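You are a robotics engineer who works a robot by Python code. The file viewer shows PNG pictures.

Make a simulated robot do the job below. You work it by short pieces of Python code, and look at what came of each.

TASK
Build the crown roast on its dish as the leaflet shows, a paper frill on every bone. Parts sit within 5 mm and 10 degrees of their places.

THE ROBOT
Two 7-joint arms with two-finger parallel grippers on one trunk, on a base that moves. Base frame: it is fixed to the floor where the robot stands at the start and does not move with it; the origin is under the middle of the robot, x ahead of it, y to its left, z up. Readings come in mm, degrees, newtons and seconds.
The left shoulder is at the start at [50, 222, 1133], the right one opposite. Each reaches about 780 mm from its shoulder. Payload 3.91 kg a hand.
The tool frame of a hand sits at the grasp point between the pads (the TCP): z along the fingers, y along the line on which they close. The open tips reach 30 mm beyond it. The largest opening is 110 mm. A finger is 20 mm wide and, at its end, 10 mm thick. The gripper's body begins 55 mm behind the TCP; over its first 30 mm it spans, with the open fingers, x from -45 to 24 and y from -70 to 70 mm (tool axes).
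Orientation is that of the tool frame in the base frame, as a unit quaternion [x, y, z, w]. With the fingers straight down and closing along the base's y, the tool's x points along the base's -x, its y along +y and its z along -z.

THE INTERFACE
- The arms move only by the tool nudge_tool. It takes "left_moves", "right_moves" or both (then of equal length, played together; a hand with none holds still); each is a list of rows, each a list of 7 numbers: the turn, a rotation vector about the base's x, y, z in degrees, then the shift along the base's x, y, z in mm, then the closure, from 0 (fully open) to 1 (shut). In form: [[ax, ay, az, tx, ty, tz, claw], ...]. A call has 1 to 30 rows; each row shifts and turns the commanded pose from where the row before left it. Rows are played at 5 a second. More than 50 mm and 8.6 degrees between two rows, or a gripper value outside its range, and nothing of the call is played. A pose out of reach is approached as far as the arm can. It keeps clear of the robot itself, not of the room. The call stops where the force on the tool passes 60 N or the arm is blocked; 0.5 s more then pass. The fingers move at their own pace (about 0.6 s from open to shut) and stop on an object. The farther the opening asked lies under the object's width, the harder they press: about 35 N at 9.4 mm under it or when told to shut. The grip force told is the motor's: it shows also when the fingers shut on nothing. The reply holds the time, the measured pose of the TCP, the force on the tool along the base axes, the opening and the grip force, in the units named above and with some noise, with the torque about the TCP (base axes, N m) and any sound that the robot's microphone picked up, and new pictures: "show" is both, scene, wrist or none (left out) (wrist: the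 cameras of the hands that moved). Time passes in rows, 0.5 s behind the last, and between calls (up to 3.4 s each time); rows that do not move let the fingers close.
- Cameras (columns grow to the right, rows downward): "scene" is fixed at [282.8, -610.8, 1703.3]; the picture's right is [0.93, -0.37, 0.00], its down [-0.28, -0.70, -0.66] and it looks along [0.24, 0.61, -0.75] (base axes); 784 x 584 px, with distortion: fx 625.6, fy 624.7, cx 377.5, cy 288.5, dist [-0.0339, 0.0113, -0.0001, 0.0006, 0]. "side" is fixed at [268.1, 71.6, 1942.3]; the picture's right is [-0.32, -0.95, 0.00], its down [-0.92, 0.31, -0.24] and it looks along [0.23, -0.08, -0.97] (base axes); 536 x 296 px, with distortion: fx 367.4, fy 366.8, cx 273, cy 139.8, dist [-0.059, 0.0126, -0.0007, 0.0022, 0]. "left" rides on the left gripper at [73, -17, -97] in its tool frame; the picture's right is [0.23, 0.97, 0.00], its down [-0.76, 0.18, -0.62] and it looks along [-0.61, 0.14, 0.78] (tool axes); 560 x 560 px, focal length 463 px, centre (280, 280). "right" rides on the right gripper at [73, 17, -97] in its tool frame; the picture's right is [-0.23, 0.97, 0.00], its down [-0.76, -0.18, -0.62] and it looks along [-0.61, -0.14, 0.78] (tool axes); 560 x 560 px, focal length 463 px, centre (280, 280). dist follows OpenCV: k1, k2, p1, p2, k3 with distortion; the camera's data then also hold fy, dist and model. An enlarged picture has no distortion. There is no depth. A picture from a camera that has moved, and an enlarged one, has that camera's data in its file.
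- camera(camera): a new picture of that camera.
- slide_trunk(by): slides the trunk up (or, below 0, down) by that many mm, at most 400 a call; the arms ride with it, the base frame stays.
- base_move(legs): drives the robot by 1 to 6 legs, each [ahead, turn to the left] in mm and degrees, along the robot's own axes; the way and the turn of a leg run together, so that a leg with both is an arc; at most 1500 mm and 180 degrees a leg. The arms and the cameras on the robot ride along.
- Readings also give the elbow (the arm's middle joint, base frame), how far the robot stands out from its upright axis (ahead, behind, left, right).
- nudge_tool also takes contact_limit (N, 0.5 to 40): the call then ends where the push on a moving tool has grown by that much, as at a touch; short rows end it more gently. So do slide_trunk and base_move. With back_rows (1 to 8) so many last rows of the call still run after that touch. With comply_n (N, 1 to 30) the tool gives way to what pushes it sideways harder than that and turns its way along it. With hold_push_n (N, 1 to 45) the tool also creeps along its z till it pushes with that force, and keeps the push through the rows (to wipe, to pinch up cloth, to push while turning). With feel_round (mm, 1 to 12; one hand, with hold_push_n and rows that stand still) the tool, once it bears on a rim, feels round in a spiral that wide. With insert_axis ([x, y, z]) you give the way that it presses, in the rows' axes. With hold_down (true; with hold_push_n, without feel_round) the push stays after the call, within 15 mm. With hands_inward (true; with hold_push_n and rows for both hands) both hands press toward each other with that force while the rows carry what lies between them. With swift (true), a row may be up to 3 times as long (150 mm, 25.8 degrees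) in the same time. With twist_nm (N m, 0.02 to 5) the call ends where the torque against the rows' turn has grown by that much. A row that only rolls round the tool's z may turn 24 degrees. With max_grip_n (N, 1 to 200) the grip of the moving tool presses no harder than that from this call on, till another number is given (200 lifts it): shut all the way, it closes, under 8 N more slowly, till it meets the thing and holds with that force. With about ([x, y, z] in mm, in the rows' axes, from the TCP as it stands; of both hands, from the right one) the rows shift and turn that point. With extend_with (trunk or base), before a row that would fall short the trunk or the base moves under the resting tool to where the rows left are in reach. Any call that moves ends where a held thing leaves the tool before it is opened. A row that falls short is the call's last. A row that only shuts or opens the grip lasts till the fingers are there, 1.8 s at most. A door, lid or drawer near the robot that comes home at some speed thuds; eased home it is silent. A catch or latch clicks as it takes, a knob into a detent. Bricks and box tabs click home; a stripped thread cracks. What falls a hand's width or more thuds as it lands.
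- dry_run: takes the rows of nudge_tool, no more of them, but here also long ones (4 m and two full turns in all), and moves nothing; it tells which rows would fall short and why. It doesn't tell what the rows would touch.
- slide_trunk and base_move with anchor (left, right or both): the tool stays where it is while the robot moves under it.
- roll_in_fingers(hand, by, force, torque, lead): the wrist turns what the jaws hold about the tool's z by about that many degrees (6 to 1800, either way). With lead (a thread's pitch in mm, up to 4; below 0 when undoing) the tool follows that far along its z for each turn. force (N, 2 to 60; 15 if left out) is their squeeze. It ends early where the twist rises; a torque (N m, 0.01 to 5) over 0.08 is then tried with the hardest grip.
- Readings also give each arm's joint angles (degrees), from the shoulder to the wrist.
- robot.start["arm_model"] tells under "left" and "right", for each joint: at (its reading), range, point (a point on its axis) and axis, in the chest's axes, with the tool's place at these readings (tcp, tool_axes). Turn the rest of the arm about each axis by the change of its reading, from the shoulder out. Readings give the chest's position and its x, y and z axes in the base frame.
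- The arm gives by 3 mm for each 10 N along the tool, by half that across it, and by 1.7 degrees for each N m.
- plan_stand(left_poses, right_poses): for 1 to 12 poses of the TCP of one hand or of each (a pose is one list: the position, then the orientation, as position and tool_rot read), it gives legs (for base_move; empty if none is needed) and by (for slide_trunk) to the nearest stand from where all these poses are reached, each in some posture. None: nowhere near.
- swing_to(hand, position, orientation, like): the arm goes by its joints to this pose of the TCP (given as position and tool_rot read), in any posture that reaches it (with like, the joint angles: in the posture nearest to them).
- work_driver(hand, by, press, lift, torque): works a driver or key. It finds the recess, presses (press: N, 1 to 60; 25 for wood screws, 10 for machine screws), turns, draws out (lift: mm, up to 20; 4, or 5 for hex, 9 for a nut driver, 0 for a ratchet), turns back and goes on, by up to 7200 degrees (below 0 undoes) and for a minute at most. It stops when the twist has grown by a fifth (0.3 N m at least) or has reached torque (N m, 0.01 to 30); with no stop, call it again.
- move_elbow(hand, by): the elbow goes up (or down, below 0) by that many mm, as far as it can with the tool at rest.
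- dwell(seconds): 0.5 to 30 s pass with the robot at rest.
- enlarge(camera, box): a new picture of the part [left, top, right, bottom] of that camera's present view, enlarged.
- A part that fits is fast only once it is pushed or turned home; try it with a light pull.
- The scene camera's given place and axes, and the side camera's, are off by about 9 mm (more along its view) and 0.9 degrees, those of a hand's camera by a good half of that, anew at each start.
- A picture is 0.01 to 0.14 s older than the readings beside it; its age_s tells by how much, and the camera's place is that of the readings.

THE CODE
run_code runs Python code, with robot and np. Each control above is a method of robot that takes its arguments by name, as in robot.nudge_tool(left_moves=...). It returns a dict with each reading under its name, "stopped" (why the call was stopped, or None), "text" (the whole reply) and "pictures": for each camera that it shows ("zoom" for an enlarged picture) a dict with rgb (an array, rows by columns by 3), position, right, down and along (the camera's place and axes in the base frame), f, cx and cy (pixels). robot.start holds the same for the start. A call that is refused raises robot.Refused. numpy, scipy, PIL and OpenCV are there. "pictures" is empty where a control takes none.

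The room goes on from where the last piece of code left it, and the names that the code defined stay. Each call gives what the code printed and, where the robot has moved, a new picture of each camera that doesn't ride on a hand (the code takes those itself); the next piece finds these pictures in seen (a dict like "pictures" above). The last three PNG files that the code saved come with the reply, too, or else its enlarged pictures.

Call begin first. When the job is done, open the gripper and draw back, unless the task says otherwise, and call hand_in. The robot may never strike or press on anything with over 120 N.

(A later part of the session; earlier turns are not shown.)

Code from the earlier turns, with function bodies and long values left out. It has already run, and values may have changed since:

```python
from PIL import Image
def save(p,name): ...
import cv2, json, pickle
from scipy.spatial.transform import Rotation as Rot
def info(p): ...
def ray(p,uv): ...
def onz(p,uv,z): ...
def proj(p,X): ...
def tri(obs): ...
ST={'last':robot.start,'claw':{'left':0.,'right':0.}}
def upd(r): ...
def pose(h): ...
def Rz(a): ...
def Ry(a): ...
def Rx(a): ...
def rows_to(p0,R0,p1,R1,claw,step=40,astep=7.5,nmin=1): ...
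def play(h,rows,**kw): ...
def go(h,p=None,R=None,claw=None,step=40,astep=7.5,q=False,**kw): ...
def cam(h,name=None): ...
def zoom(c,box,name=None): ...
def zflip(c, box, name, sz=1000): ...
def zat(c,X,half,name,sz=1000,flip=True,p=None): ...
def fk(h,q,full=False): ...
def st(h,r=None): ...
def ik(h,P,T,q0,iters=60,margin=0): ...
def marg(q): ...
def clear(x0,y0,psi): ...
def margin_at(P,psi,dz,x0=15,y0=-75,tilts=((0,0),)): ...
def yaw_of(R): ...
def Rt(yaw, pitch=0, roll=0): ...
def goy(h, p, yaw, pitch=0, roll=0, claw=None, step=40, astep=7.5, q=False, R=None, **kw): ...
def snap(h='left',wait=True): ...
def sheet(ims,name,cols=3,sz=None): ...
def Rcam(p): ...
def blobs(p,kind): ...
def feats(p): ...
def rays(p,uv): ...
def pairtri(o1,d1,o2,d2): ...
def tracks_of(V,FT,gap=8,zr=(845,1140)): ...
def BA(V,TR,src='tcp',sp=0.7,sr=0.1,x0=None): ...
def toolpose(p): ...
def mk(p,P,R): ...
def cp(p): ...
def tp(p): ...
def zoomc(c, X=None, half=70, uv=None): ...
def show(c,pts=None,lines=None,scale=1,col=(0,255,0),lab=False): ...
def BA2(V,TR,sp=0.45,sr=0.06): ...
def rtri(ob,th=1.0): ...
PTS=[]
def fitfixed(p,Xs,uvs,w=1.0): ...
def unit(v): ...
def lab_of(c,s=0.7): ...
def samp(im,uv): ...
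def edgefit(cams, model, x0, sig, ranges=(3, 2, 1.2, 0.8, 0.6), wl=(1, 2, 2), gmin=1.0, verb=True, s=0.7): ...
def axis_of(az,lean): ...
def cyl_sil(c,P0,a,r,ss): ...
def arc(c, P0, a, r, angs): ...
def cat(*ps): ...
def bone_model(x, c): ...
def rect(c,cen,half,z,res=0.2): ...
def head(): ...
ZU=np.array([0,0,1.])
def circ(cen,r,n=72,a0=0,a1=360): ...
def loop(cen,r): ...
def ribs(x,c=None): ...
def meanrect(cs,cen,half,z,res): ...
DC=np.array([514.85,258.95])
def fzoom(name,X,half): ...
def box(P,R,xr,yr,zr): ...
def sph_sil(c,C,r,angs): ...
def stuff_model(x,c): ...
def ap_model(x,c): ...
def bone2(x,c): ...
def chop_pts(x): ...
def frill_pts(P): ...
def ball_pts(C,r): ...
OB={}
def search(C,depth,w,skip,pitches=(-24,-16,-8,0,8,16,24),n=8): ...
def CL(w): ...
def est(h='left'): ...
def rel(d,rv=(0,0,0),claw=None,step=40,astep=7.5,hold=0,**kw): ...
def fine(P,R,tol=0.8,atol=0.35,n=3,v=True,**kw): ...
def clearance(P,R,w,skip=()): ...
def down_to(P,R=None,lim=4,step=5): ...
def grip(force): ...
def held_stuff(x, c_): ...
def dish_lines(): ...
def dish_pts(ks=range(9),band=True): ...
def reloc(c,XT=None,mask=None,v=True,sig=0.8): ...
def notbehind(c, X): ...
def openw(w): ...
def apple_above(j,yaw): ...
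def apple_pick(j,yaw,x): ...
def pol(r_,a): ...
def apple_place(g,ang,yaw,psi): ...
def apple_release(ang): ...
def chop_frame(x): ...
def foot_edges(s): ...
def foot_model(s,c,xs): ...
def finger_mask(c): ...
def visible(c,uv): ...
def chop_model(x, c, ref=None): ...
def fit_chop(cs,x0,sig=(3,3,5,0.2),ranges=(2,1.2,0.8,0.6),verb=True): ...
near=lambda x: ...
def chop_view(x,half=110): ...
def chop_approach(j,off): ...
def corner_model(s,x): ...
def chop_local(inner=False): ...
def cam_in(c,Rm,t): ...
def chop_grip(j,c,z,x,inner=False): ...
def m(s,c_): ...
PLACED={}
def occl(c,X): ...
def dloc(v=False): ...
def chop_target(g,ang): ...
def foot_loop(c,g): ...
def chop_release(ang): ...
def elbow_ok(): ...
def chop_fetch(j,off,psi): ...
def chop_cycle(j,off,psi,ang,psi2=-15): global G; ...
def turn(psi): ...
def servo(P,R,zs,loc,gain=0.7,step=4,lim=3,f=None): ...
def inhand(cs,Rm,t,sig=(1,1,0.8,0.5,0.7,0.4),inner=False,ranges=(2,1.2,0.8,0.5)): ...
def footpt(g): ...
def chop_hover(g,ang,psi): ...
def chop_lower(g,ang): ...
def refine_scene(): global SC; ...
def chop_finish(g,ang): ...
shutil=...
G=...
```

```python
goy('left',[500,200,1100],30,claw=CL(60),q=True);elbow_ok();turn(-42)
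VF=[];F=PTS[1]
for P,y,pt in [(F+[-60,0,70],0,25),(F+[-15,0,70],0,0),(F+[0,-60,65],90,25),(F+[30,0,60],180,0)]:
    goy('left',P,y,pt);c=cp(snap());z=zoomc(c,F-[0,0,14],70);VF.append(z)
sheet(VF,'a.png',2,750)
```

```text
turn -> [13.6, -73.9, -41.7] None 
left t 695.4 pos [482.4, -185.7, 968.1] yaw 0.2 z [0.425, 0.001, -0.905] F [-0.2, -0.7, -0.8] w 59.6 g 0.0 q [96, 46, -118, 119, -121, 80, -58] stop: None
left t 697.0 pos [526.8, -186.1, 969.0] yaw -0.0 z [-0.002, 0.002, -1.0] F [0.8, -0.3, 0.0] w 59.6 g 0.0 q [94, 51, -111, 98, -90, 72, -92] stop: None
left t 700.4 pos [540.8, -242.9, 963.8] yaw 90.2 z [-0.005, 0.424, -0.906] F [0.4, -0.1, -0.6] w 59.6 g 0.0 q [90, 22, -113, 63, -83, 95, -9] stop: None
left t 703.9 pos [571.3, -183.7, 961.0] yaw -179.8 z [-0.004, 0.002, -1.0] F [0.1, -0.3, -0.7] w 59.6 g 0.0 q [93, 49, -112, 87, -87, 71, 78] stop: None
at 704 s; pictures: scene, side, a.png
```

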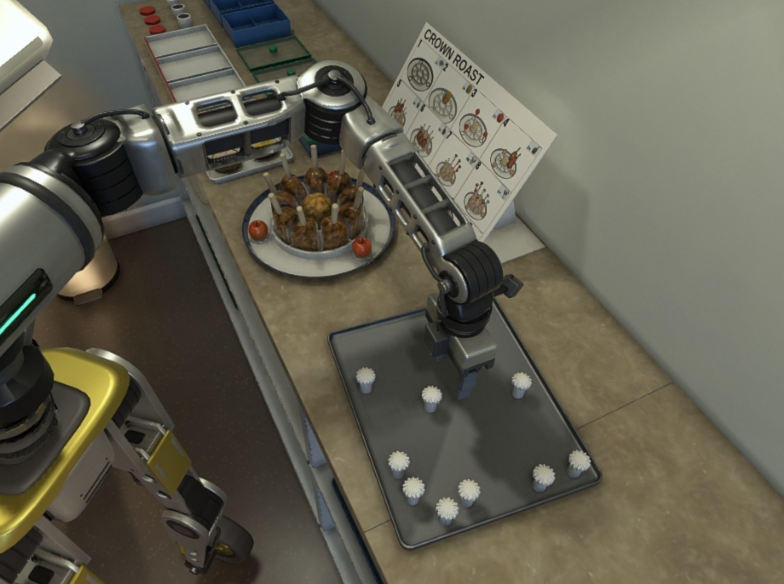

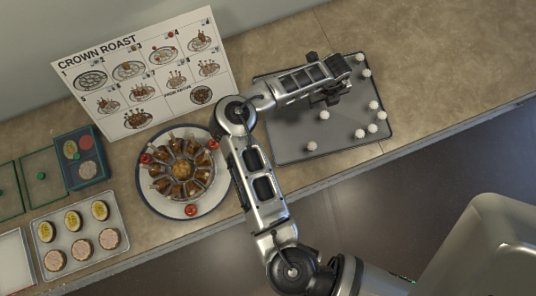

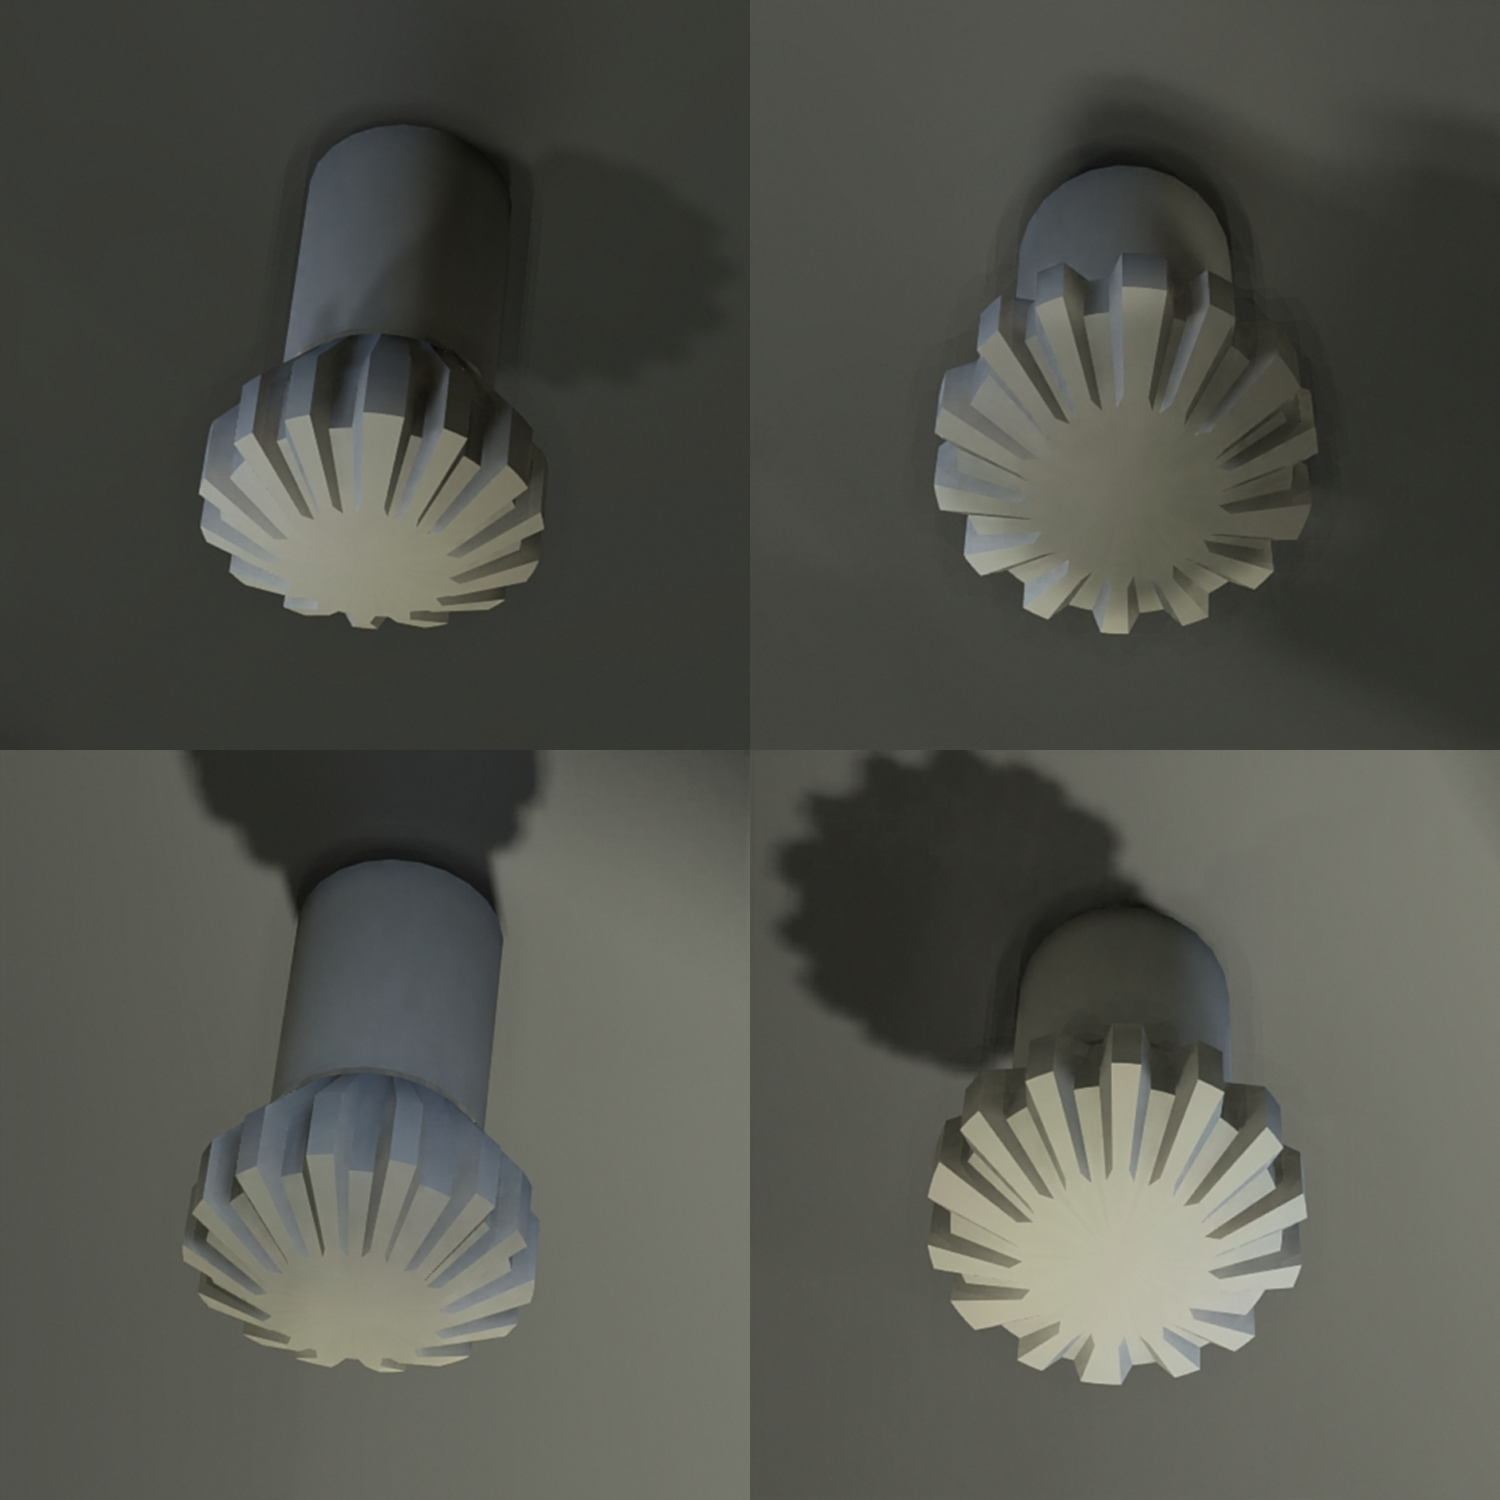

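```python
def tube_model(x,c):
    b=x[:3];return cat(cyl_sil(c,b,ZU,x[3],np.arange(1,13,1.)),arc(c,b,ZU,x[3],np.arange(100,261,8)))
xt=edgefit(VF,tube_model,[F[0],F[1],865,9],[2,2,3,2],ranges=(2,1.2,0.8,0.5,0.3),gmin=0.5,s=1.2)
k=560/750
def px(i,u,v): return (VF[i],((u-750*(i%2))*k,(v-750*(i//2))*k))
for nm,ob in dict(band_top=[px(0,384,413),px(1,1146,287)],band_bot=[px(0,388,356),px(1,1144,253)]).items():
    X,e=tri(ob);print(nm,X,e,'r',np.linalg.norm(X[:2]-xt[:2]))
X,e=tri([px(0,372,565),px(1,1125,482),px(2,358,1305),px(3,1117,1240)]);print('top',X,e)
sheet([show(c,tube_model(xt,c)[0],lines=[loop(np.r_[xt[:2],z],r_) for z,r_ in ((895,14.3),(901,14.3))]) for c in VF],'a.png',2,700)
```

```text
fit [ 541.83 -184.38  863.37    9.17] n 72 med 0.02 inl 1.00
band_top [ 527.43 -186.07  900.54] [0.6, 0.6] r 14.49876269850903
band_bot [ 527.29 -186.26  894.92] [0.5, 0.5] r 14.651422306612451
top [ 541.86 -184.2   903.56] [1.2, 0.9, 0.5, 0.5]
at 704 s; pictures: a.png
```

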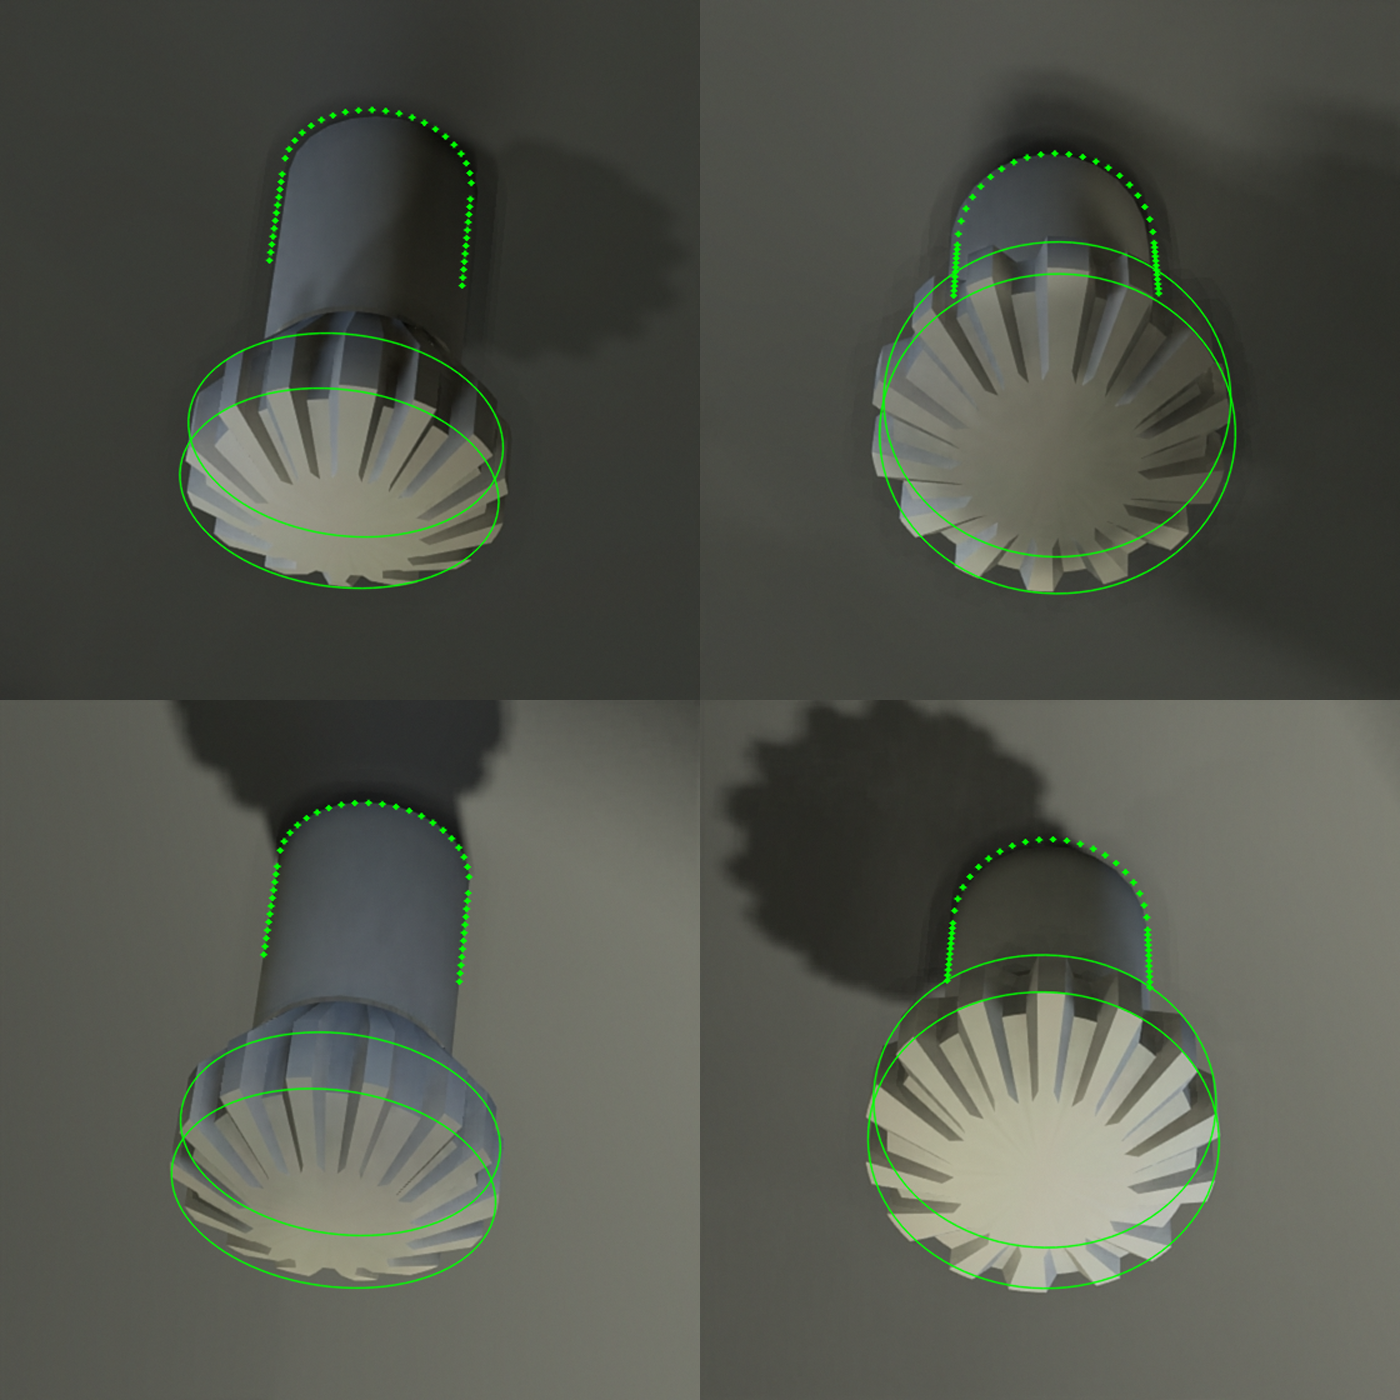

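```python
FZ=863.8
def frill_model(x,c,a=ZU):
    b=x[:3];return cat(cyl_sil(c,b,a,9.15,np.arange(1,10,1.)),arc(c,b,a,9.15,np.arange(100,261,8)))
def head_model(x,c,a=ZU):
    return arc(c,x[:3]+a*36.8,a,14.3,np.arange(-80,81,4))
def frill_see(x0,sig=1.5,ranges=(2,1.2,0.7,0.4)):
    c=est();z=zoomc(c,x0+[0,0,20],75)
    x=edgefit([z],frill_model,x0,[sig,sig,0.2],ranges=ranges,gmin=0.5,s=1.2,verb=False);return c,z,x
def frill_pick(j,yaw):
    R=Rt(yaw);x=np.r_[PTS[j][:2],FZ];print('clear',clearance(np.r_[x[:2],912],R,39,['f%d'%j]))
    goy('left',np.r_[x[:2],max(pose('left')[0][2],985)],yaw,claw=CL(39),q=True);goy('left',np.r_[x[:2],975],yaw,step=25)
    c,z,x=frill_see(x,2.5,(3,2,1.2,0.7,0.4));print('  frill',x,'map off',x[:2]-PTS[j][:2],ST['fit']);ims=[show(z,frill_model(x,z)[0])]
    for zz in (945,925,912):
        d=np.r_[0.7*(x[:2]-c['P'][:2]),zz-c['P'][2]]
        r=rel(d,0.4*np.degrees((R*Rot.from_matrix(c['R']).inv()).as_rotvec()),step=4,contact_limit=2.5)
        if r['stopped']: st('left');sheet(ims,'b.png');return None
        c,z,x=frill_see(x);print('  z',zz,'frill in tool',c['R'].T@(x-c['P']),ST['fit'])
    for i in range(2):
        e=c['R'].T@(x-c['P'])
        if abs(e[1])<0.6 and abs(e[0])<1.5: break
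        rel(c['R']@np.r_[0.8*e[:2],0],hold=1);c,z,x=frill_see(x);print('  frill in tool',c['R'].T@(x-c['P']))
    ims.append(show(z,frill_model(x,z)[0]));b=c['R'].T@(x-c['P']);a=c['R'].T@ZU;b[1]=0
    grip(5);rel([0,0,10],step=2.5);rel([0,0,50],step=12,hold=1);st('left')
    del OB['f%d'%j];g=dict(b=b,a=a,j=j);ims.append(frill_inhand(g));ST['ims']=ims;return g
def frill_inhand(g,upd_=True):
    c=est();z=zoomc(tp(c),g['b']+20*g['a'],75);z['w']=ST['last']['left_gripper_width']-0.5
    piv=g['b']+34*g['a']
    def ba(y): D=Rot.from_rotvec(np.radians([y[0],y[1],0]));a=D.apply(g['a']);return piv+y[2:]-34*a,a
    def m(y,c_): b,a=ba(y);return frill_model(b,c_,a)
    y=edgefit([z],m,np.zeros(5),[2,2,0.2,0.3,0.2],ranges=(2,1.2,0.7,0.4),gmin=0.5,s=1.2,verb=False);b,a=ba(y)
    print('  in hand',y,'mouth',b,'shift',b-g['b'],ST['fit'])
    if upd_: g.update(b=b,a=a)
    return show(z,frill_model(b,z,a)[0],lines=[np.array(arc(z,b+a*36.8,a,14.4,np.arange(0,361,6))[0])])
G=frill_pick(1,90);sheet(ST['ims'],'b.png',3)
```

```text
clear (56.8, 'f0', 'fing')
left t 708.1 pos [541.0, -185.0, 972.9] yaw 89.8 z [0.003, -0.0, -1.0] F [0.7, -0.6, 0.5] w 39.6 g 0.1 q [96, 51, -112, 95, -88, 72, -5] stop: None
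  frill [ 542.17 -184.16  863.78] map off [0.56 0.67] (26, 0.015855732391937386, 1.0)
  z 945 frill in tool [-0.59 -1.   82.43] (30, 0.020885138676013583, 0.9333333333333333)
  z 925 frill in tool [ 0.14 -0.1  60.28] (30, 0.014600701863420395, 1.0)
  z 912 frill in tool [ 0.62 -0.84 49.  ] (32, 0.01049198208985785, 1.0)
  frill in tool [ 0.26  0.5  49.28]
left t 715.1 pos [542.9, -184.6, 913.9] yaw 89.8 z [0.0, 0.0, -1.0] F [0.2, 0.9, 0.4] w 28.4 g 6.4 q [88, 48, -113, 91, -92, 65, -6] stop: None
left t 717.7 pos [543.3, -184.8, 973.1] yaw 89.8 z [0.0, 0.0, -1.0] F [-0.2, 0.7, 0.8] w 28.4 g 6.0 q [96, 51, -113, 95, -88, 72, -6] stop: None
  in hand [ 0.08 -0.11 -0.01 -0.07 -0.13] mouth [ 0.19 -0.12 49.15] shift [-0.08 -0.12 -0.13] (37, 0.028123393885901807, 1.0)
at 718 s; pictures: scene, side, b.png
```

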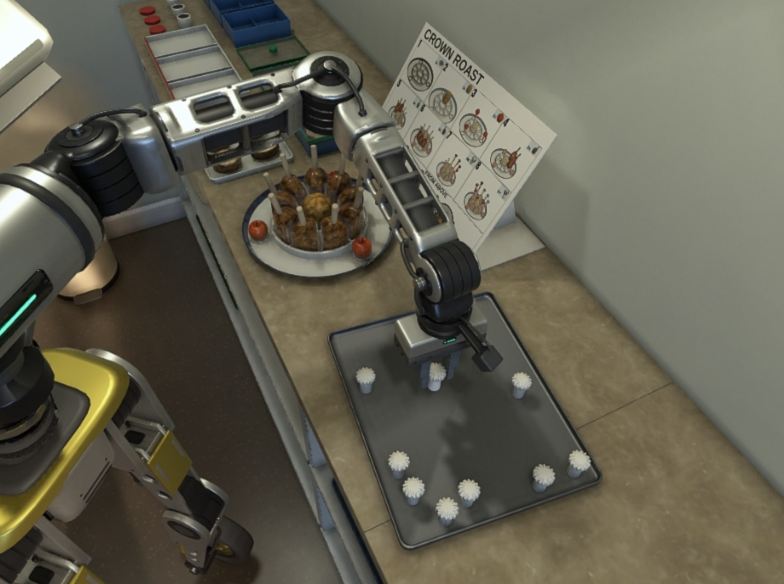

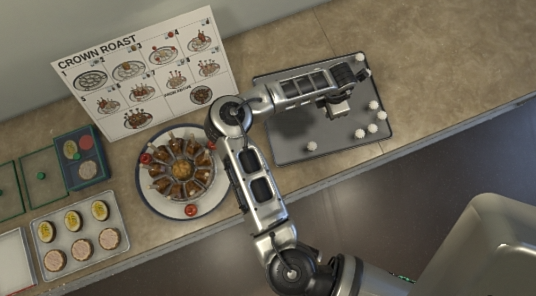

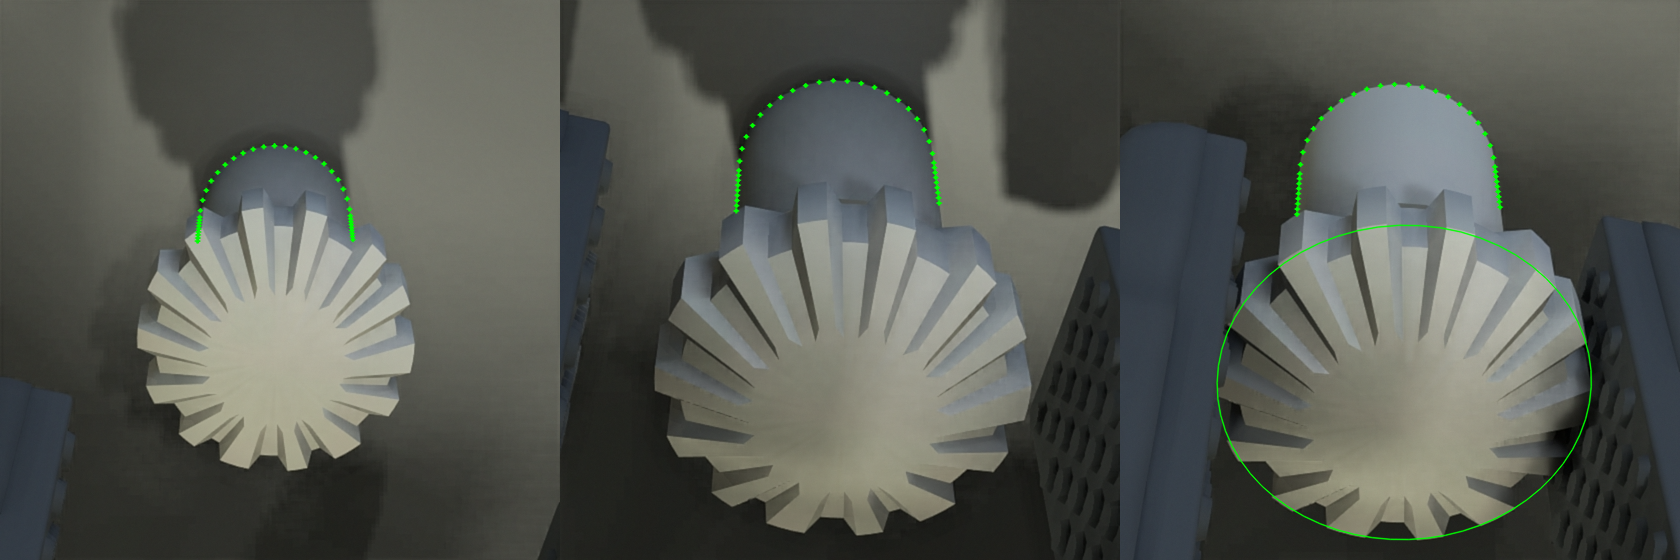

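```python
def bone3(x,c):
    a=axis_of(x[2],14);T=np.array([x[0],x[1],x[3]])
    return cat(cyl_sil(c,T,a,x[4],-np.arange(2,38,1.5)),arc(c,T,a,x[4],np.arange(-80,81,10)))
def frill_cloud(b,a):
    u=unit(np.cross(a,[0,1,0.]));v=np.cross(a,u);t=np.linspace(0,2*np.pi,24,endpoint=False);ring=np.outer(np.cos(t),u)+np.outer(np.sin(t),v)
    return [np.vstack([b+a*h+r_*ring for h,r_ in hs]) for hs in ([(0,9.3),(25,9.3)],[(25,9.3),(31,14.8),(37,14.8),(41.5,6)])]
def bone_see(k,g,x0=None,rng=(2,1.2,0.7,0.4)):
    c=est();x0=np.r_[PLACED[k]['x'][:3],986.3,5.5] if x0 is None else x0
    T=np.array([x0[0],x0[1],x0[3]]);z=zoomc(c,T,90)
    m=np.zeros((560,560),np.uint8)
    for Q in frill_cloud(g['b'],g['a']): cv2.fillConvexPoly(m,cv2.convexHull(np.round(proj(tp(z),Q)).astype(np.int32)),1)
    z['fm']=finger_mask(z)|cv2.dilate(m,np.ones((9,9),np.uint8))
    x=edgefit([z],bone3,x0,[1.5,1.5,0.3,0.4,0.03],ranges=rng,gmin=0.8,s=1.0,verb=False)
    a=axis_of(x[2],14);T=np.array([x[0],x[1],x[3]]);M=c['P']+c['R']@g['b'];s=(M-T)@a;e=M-T-s*a
    return c,z,x,s,e
def frill_R(k,g,outer):
    az=PLACED[k]['x'][2];R=Rt(az+180,14) if outer else Rt(az,-14)
    return R*Rot.align_vectors([[0,0,-1.]],[g['a']])[0]
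def frill_hover(k,g,psi,outer=False):
    p0,R0=pose('left');goy('left',np.r_[p0[:2],1100],None,R=R0,step=30,q=True);elbow_ok();turn(psi)
    x=PLACED[k]['x'];a=axis_of(x[2],14);T=np.array([x[0],x[1],986.3]);R=frill_R(k,g,outer)
    P=T+50*a-R.apply(g['b']);goy('left',np.r_[P[:2],1105],yaw_of(R),step=30,q=True);elbow_ok();goy('left',P,None,R=R,step=10,astep=4)
    ims=[frill_inhand(g)];R=frill_R(k,g,outer)
    c,z,x,s,e=bone_see(k,g,rng=(3,2,1.2,0.7,0.4))
    for s1 in (30,18,9):
        print('  s %.1f'%s,'err(tool)',c['R'].T@e,'bone',x[:2]-PLACED[k]['x'][:2],x[3:],ST['fit'])
        rv=0.4*np.degrees((R*Rot.from_matrix(c['R']).inv()).as_rotvec())
        r=rel(-0.7*e+(s1-s)*a-np.cross(np.radians(rv),c['R']@g['b']),rv,step=4,contact_limit=2.5)
        if r['stopped']: st('left');return None
        c,z,x,s,e=bone_see(k,g)
        if s1!=18: ims.append(show(z,bone3(x,z)[0],lines=[arc(z,c['P']+c['R']@g['b'],c['R']@g['a'],9.15,np.arange(0,361,6))[0]]))
    print('  s %.1f'%s,'err(tool)',c['R'].T@e,'bone',x[:2]-PLACED[k]['x'][:2],x[3:],ST['fit'],'tilt %.2f'%np.degrees(np.arccos((c['R']@g['a'])@a)))
    ST['ims']=ims;return c,z,x,s,e
H=frill_hover(0,G,-12);sheet(ST['ims'],'b.png',3)
z=fzoom('scene',np.r_[PLACED[0]['x'][:2],990],40);Image.fromarray(show(z)).save('a.png')
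```

```text
turn -> [13.4, -73.3, -11.6] None 
left t 727.0 pos [522.4, 143.7, 1083.4] yaw -85.9 z [-0.014, 0.244, -0.97] F [0.3, 0.1, -0.2] w 28.4 g 6.3 q [113, 52, -116, 97, -85, 92, 147] stop: None
  in hand [-0.12  0.03  0.   -0.07 -0.09] mouth [ 0.2  -0.11 49.05] shift [ 0.02  0.01 -0.09] (32, 0.026651628384109893, 1.0)
  s 50.6 err(tool) [-0.55 -0.76 -0.  ] bone [ 0.8  -0.22] [986.13   5.46] (41, 0.04094081525636879, 1.0)
  s 29.1 err(tool) [ 0.43 -2.21 -0.  ] bone [1.68 0.18] [986.1    5.46] (40, 0.040951916442418926, 1.0)
  s 17.1 err(tool) [ 0.37 -0.31  0.  ] bone [ 0.7  -1.65] [986.27   5.49] (39, 0.0364908898659202, 1.0)
  s 9.7 err(tool) [ 0.45 -0.36  0.  ] bone [ 0.38 -0.86] [986.28   5.49] (31, 0.021227849347831184, 1.0) tilt 0.13
at 731 s; pictures: scene, side, b.png, a.png
```

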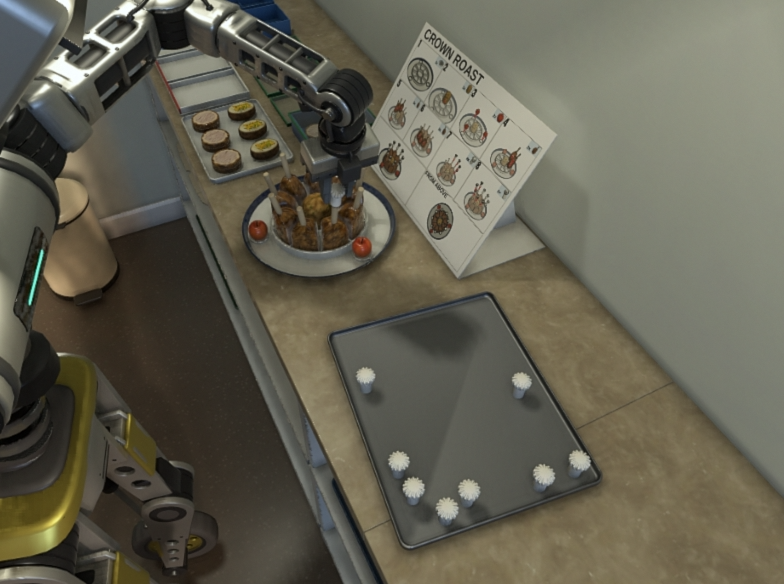

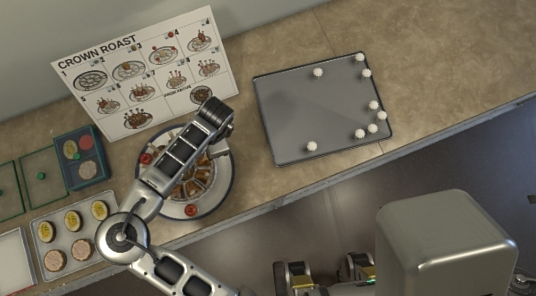

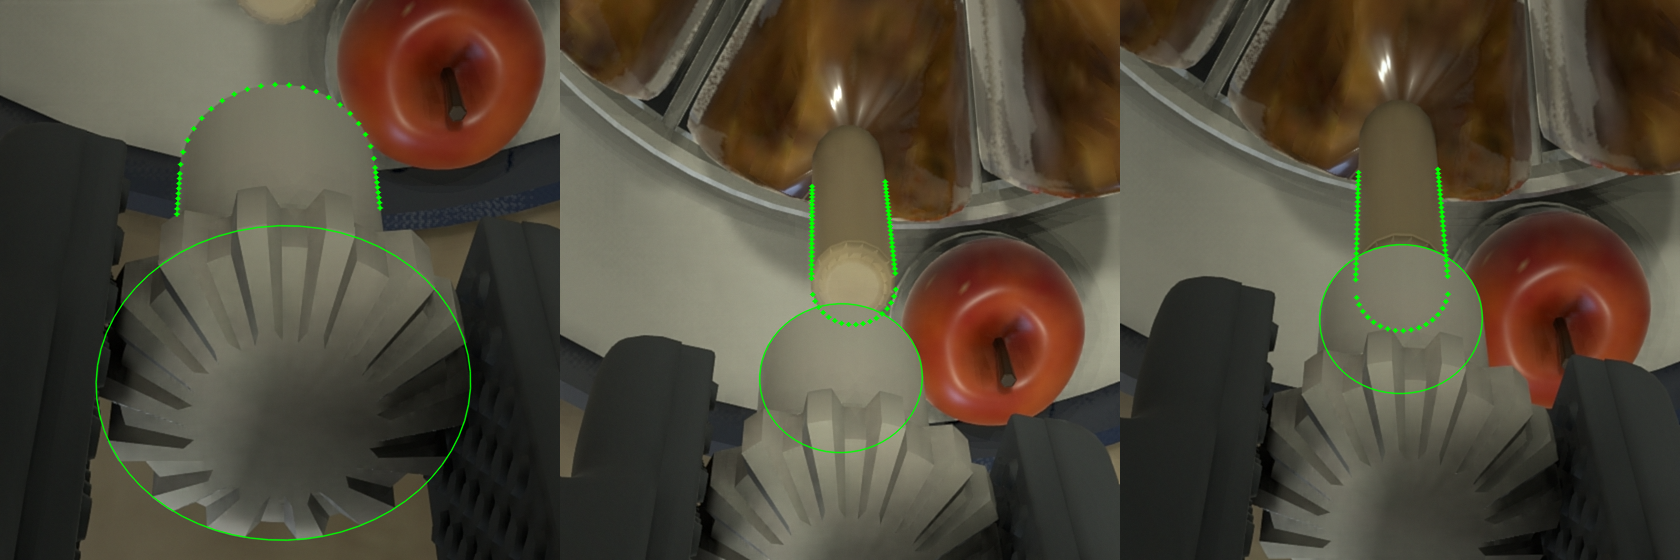

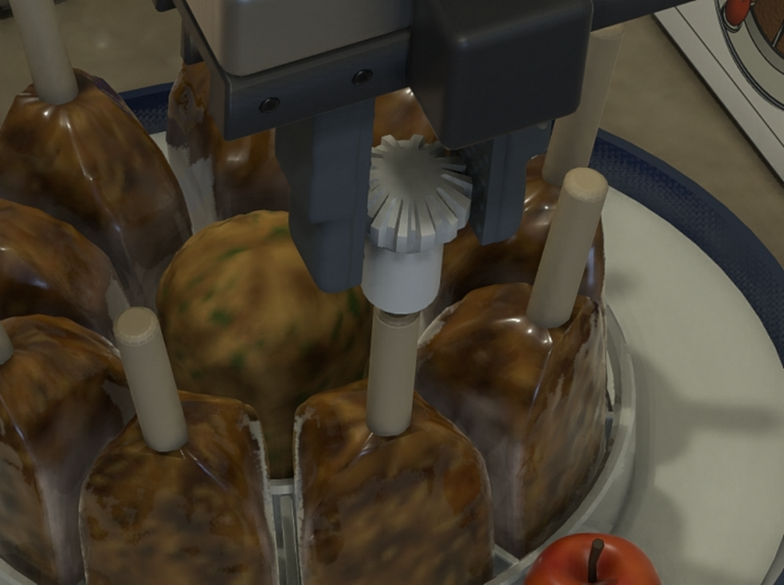

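```python
def frill_insert(k,g,H):
    c,z,x,s,e=H;a=axis_of(x[2],14);T=np.array([x[0],x[1],x[3]])
    def now():
        c=est();M=c['P']+c['R']@g['b'];s=(M-T)@a;return c,s,M-T-s*a
    r=rel(-0.6*e+(-14-s)*a,step=1.6,contact_limit=2.0);c,s,e=now();print('  s %.1f'%s,c['R'].T@e,'F',r['left_force'],'stopped' if r['stopped'] else '')
    if not r['stopped']:
        r=rel((-34-s)*a,step=0.9,contact_limit=2.0);c,s,e=now();print('  s %.1f'%s,c['R'].T@e,'F',r['left_force'],'stopped' if r['stopped'] else '')
    st('left');im=frill_inhand(g,False);z=fzoom('scene',T-[0,0,5],40);ST['ims']=[im,show(z)];return s,bool(r['stopped'])
print(frill_insert(0,G,H));sheet(ST['ims'],'a.png',2)
```

```text
s -14.2 [0.29 1.67 0.  ] F [0.4, 0.3, 0.1] 
  s -22.5 [0.58 0.4  0.  ] F [-0.8, -0.6, -0.5] stopped
left t 736.8 pos [522.4, 162.7, 1012.5] yaw -85.9 z [-0.017, 0.244, -0.97] F [-0.8, -0.6, -0.5] w 28.4 g 6.4 q [106, 54, -120, 97, -90, 84, 147] stop: stopped in row 11 (left hand): the force on the tool changed by as much as was asked; the commanded pose now lies on the row's line, as far along as the tool got
   >> stopped in row 11 (left hand): the force on the tool changed by as much as was asked; the commanded pose now lies on the row's line, as far along as the tool got
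  in hand [ 0.04  0.05 -0.    0.02 -0.04] mouth [ 0.23 -0.11 49.02] shift [ 0.03  0.   -0.04] (35, 0.012414411257793327, 1.0)
(np.float64(-22.542209751107777), True)
at 737 s; pictures: scene, side, a.png
```

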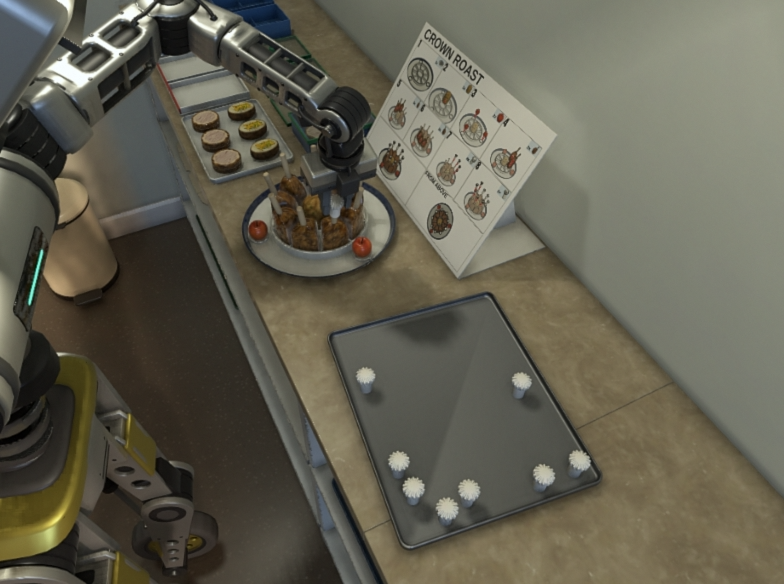

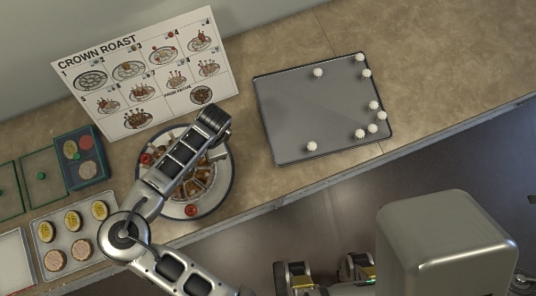

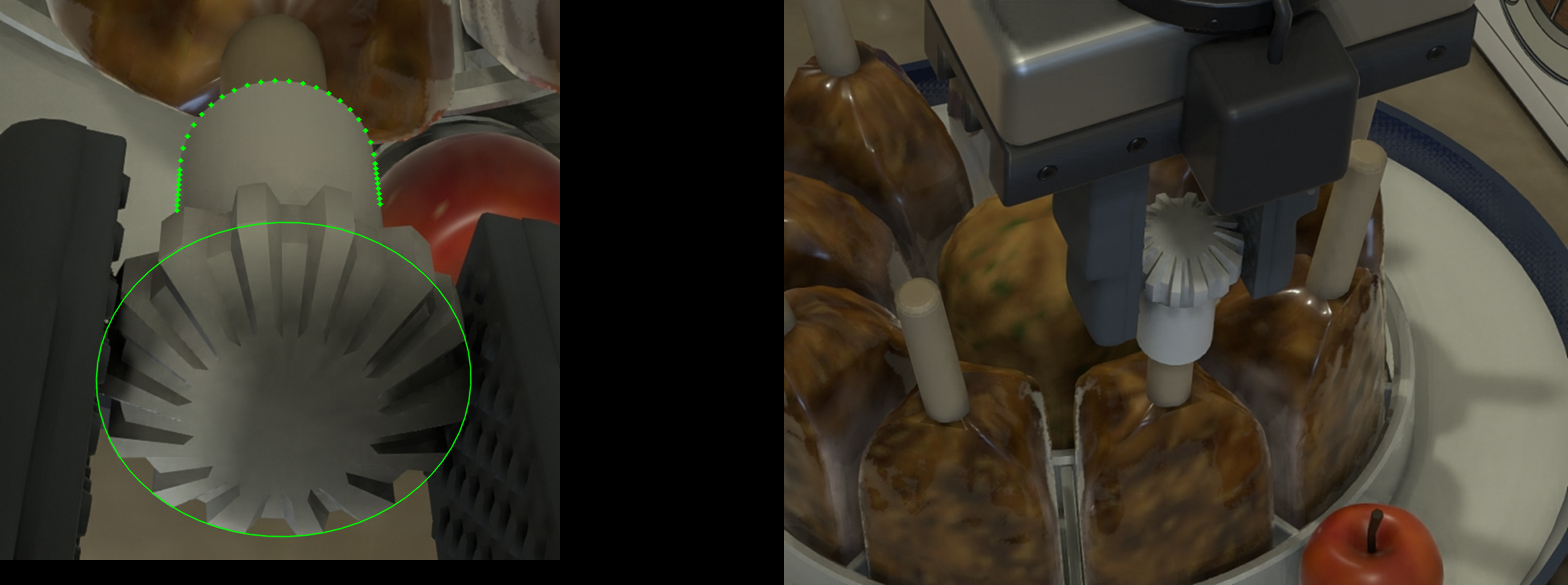

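```python
a=axis_of(PLACED[0]['x'][2],14);c0=est()
r=rel(-4*a,step=0.5,contact_limit=3);c1=est();print('further',(c1['P']-c0['P'])@a,r['stopped'],r['left_force'])
def frill_rest(k,cs,verb=True):
    x=PLACED[k]['x'];a0=axis_of(x[2],14);T=np.array([x[0],x[1],986.3]);u=np.array([np.cos(np.radians(x[2])),np.sin(np.radians(x[2])),0]);n=np.cross(ZU,u);u2=np.cross(n,a0)
    def ba(y): a=unit(a0+np.tan(np.radians(y[0]))*u2+np.tan(np.radians(y[1]))*n);return T+y[2]*u2+y[3]*n+(y[4])*a0-22.5*a,a
    def m(y,c):
        b,a=ba(y);v=unit(c['position']-b);th=np.degrees(np.arccos(v@a))
        return cat(frill_model(b,c,a),head_model(b,c,a))
    y=edgefit(cs,m,np.zeros(5),[6,6,2,2,1.5],ranges=(2.5,1.5,0.8,0.5),gmin=0.6,s=1.0,verb=False);b,a=ba(y)
    if verb: print('frill',k,'tilt out %.1f side %.1f | shift out %.1f side %.1f along %.1f'%tuple(y),ST['fit'])
    return y,b,a,m
def frill_release(k):
    a=axis_of(PLACED[k]['x'][2],14);T=np.r_[PLACED[k]['x'][:2],986.3];openw(40);cs=[]
    for d in (10,22,25):
        rel(d*a,step=5,hold=1);c=est();cs.append(zoomc(c,T,75))
    PLACED[k]['frill']=True;OB['F%d'%k]=np.vstack(frill_cloud(T-22.5*a,a))
    y,b,a2,m=frill_rest(k,cs);z=fzoom('scene',T-[0,0,10],45)
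    return [show(cs[1],m(y,cs[1])[0]),show(z)]
ims=frill_release(0);sheet(ims,'a.png',2)
```

```text
further -0.16390681117901099 stopped in row 6 (left hand): the force on the tool changed by as much as was asked; the commanded pose now lies on the row's line, as far along as the tool got [-0.1, -0.9, 0.3]
left t 739.1 pos [523.3, 163.1, 1012.0] yaw -85.9 z [-0.017, 0.244, -0.97] F [0.8, 0.2, 0.4] w 40.3 g 0.1 q [106, 53, -120, 96, -90, 84, 147] stop: None
frill 0 tilt out 1.2 side 0.2 | shift out 2.1 side 1.8 along -1.9 (159, 0.06599668430777318, 0.8867924528301887)
at 743 s; pictures: scene, side, a.png
```

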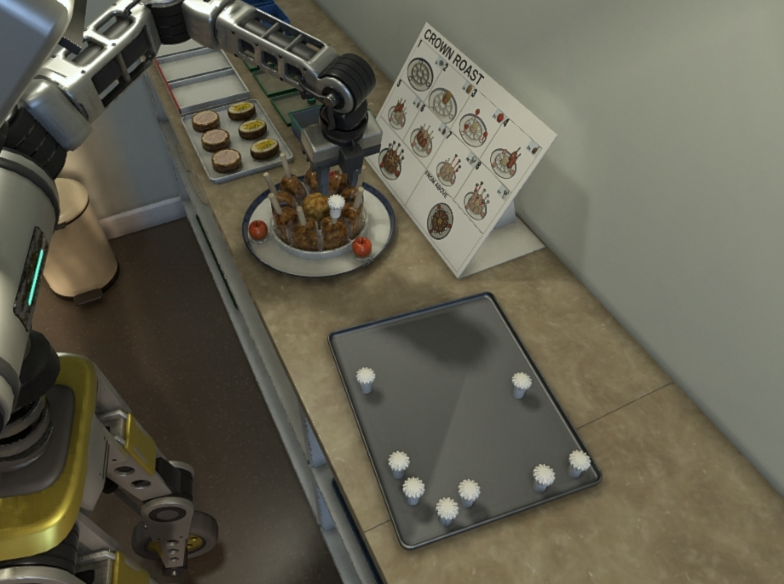

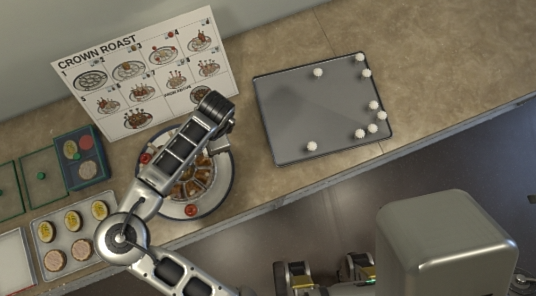

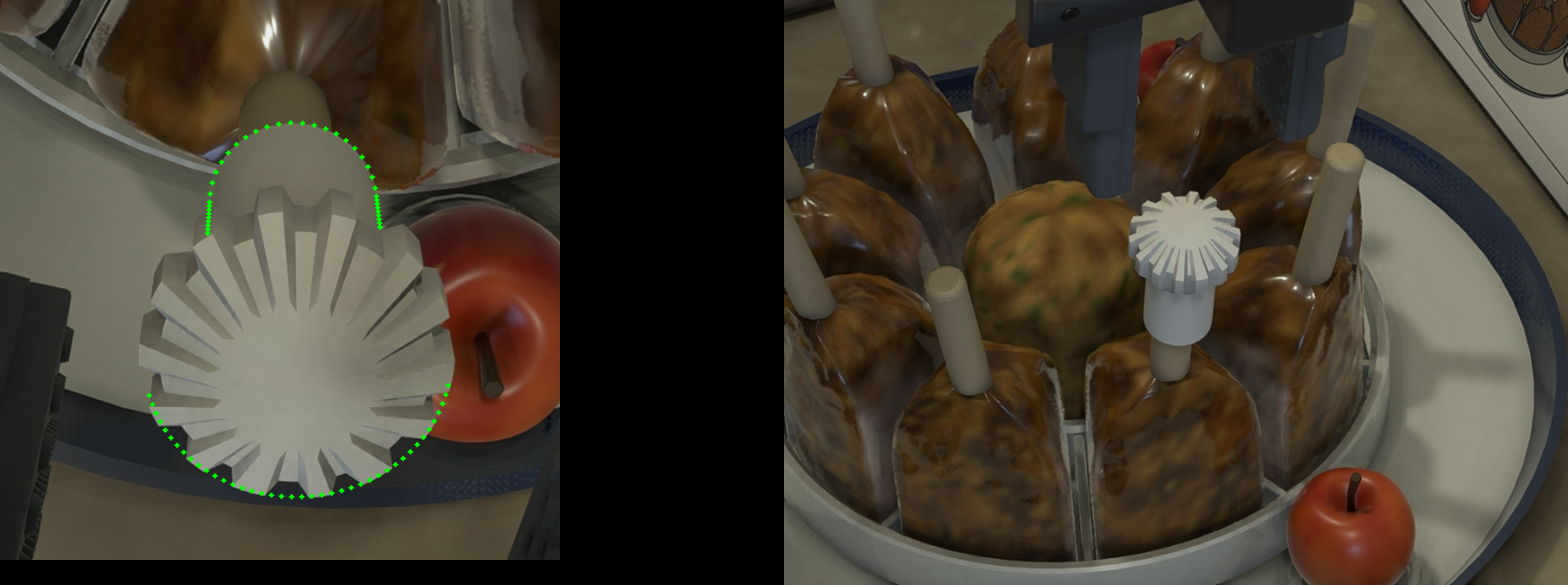

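```python
def frill_insert(k,g,H):
    c,z,x,s,e=H;a=axis_of(x[2],14);T=np.array([x[0],x[1],x[3]])
    Tm=np.r_[PLACED[k]['x'][:2],986.3];bias=np.r_[np.mean(ST['bx'],0),986.3]
    def now():
        c=est();M=c['P']+c['R']@g['b'];s=(M-bias)@a;return c,s,M-bias-s*a
    stop=False
    for s1,stp,gain in ((-4,1.6,0.7),(-12,1.6,0.5),(-18,1.5,0.5),(-32,0.8,0.3)):
        r=rel(-gain*e+(s1-s)*a,step=stp,contact_limit=2.2);c,s,e=now();print('  s %.1f'%s,c['R'].T@e,'F',r['left_force'],'stopped' if r['stopped'] else '')
        if r['stopped']: stop=True;break
    if stop and s<-19:
        r=rel(-4*a,step=0.5,contact_limit=3);c,s,e=now();print('  push: s %.1f'%s,c['R'].T@e,bool(r['stopped']));stop=bool(r['stopped'])
    im=frill_inhand(g,False);z=fzoom('scene',T-[0,0,5],40);ST['ims2']=[im,show(z)];return s,stop
_bone_see=bone_see
def bone_see(k,g,x0=None,rng=(2,1.2,0.7,0.4)):
    o=_bone_see(k,g,x0,rng)
    if ST['fit'][0]>12: ST['bx'].append(o[2][:2])
    return o
def best_yaw(j):
    o=[(min(clearance(np.r_[PTS[j][:2],912],Rt(y),39,['f%d'%j])[0],25)-abs(y-110)*0.02,y) for y in range(10,200,10)];return max(o)[1]
def frill_cycle(j,psi,k,psi2,outer=False):
    global G,H
    p0,R0=pose('left');y=yaw_of(R0)
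    goy('left',np.r_[p0[:2],max(p0[2],1085)],y,claw=CL(39),q=True,step=20);goy('left',[510,200,1100],110,q=True);elbow_ok();turn(psi)
    G=frill_pick(j,best_yaw(j))
    if G is None: print('PICK FAILED');return
    i1=ST['ims'][-1]
    if not 26<ST['last']['left_gripper_width']<31: print('BAD GRIP');sheet(ST['ims'],'a.png',3);return
    ST['bx']=[];H=frill_hover(k,G,psi2,outer)
    if H is None: print('HOVER FAILED');return
    a=axis_of(H[2][2],14)
    for i in range(2):
        if np.linalg.norm(H[4])>1.1:
            rel(-0.7*H[4],hold=1);H=bone_see(k,G);print('  recentre',H[0]['R'].T@H[4],ST['fit'])
    sheet([i1]+ST['ims'][1:],'b.png',3)
    if np.linalg.norm(H[4])>1.6 or (H[0]['R']@G['a'])@a<np.cos(np.radians(2.5)) or ST['fit'][0]<12: print('NOT LINED UP');return
    s,stop=frill_insert(k,G,H)
    if not(stop and -26<s<-20): print('NOT SEATED');sheet(ST['ims2'],'a.png',2);return
    sheet(frill_release(k),'a.png',2);return True
frill_cycle(0,-35,1,-20,outer=True)
```

```text
turn -> [17.0, -76.2, -34.9] None 
clear (100.2, 'f2', 'cam')
left t 755.2 pos [467.0, -115.4, 976.2] yaw 110.0 z [0.004, 0.002, -1.0] F [0.0, 0.2, -0.1] w 41.0 g 0.2 q [97, 55, -112, 115, -93, 74, 25] stop: None
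  frill [ 464.22 -116.63  863.82] map off [-0.73 -0.44] (14, 0.03176632647450422, 1.0)
  z 945 frill in tool [-0.6  -0.99 81.71] (33, 0.02509313639917087, 1.0)
  z 925 frill in tool [ 0.19 -0.43 60.91] (37, 0.031428797724156396, 1.0)
  z 912 frill in tool [-0.87  0.18 49.77] (37, 0.027727158406671486, 1.0)
left t 761.5 pos [464.0, -116.7, 913.8] yaw 110.0 z [0.006, 0.001, -1.0] F [0.8, -0.4, 0.0] w 28.4 g 4.3 q [89, 52, -114, 111, -100, 67, 27] stop: None
left t 764.1 pos [463.6, -115.4, 971.6] yaw 110.0 z [0.006, 0.001, -1.0] F [0.2, -0.9, 0.1] w 28.4 g 4.3 q [94, 55, -111, 115, -95, 73, 26] stop: None
  in hand [-0.08  0.06 -0.   -0.02 -0.12] mouth [-0.83  0.03 49.65] shift [ 0.04  0.03 -0.12] (31, 0.03857509843097819, 1.0)
turn -> [16.1, -75.8, -20.1] None 
left t 770.3 pos [595.8, 175.2, 1082.6] yaw 133.3 z [-0.157, 0.182, -0.971] F [0.3, 0.4, -0.1] w 28.4 g 4.4 q [106, 59, -108, 75, -84, 102, -12] stop: None
  in hand [ 0.17  0.2   0.    0.05 -0.14] mouth [-0.71 -0.02 49.51] shift [ 0.12 -0.05 -0.14] (33, 0.03846412539827114, 1.0)
  s 50.0 err(tool) [ 0.64  0.66 -0.01] bone [0.79 0.07] [986.29   5.5 ] (60, 0.021118559188136238, 1.0)
  s 29.6 err(tool) [-0.38  0.44 -0.  ] bone [ 0.   -0.82] [986.27   5.5 ] (46, 0.014983237232952997, 1.0)
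  s 15.9 err(tool) [-0.12 -0.51 -0.  ] bone [ 0.63 -0.29] [986.29   5.5 ] (42, 0.030402909111931546, 1.0)
  s 9.7 err(tool) [0.02 0.19 0.  ] bone [ 0.67 -0.2 ] [986.29   5.5 ] (34, 0.026940952310811114, 1.0) tilt 0.33
  s -3.5 [ 0.01 -0.95 -0.  ] F [0.6, -0.3, 0.4] 
  s -13.5 [ 0.65 -0.95 -0.  ] F [0.1, -0.5, -0.2] 
  s -16.2 [-0.41 -0.19  0.  ] F [0.0, -0.5, 0.6] 
  s -22.6 [ 0.32  0.22 -0.  ] F [0.2, 0.1, 0.8] stopped
  push: s -23.1 [ 0.52  0.6  -0.  ] True
  in hand [-0.21 -0.19 -0.02 -0.07 -0.19] mouth [-0.84  0.04 49.32] shift [-0.14  0.06 -0.19] (34, 0.04589123640145065, 1.0)
left t 783.6 pos [584.0, 187.3, 1011.6] yaw 133.5 z [-0.168, 0.176, -0.97] F [0.7, 0.3, 0.4] w 40.5 g 0.0 q [98, 62, -109, 78, -86, 93, -12] stop: None
frill 1 tilt out -0.5 side -0.5 | shift out 0.6 side 0.3 along -2.2 (107, 0.1633145928714976, 0.7570093457943925)
at 787 s; pictures: scene, side, b.png, a.png
```

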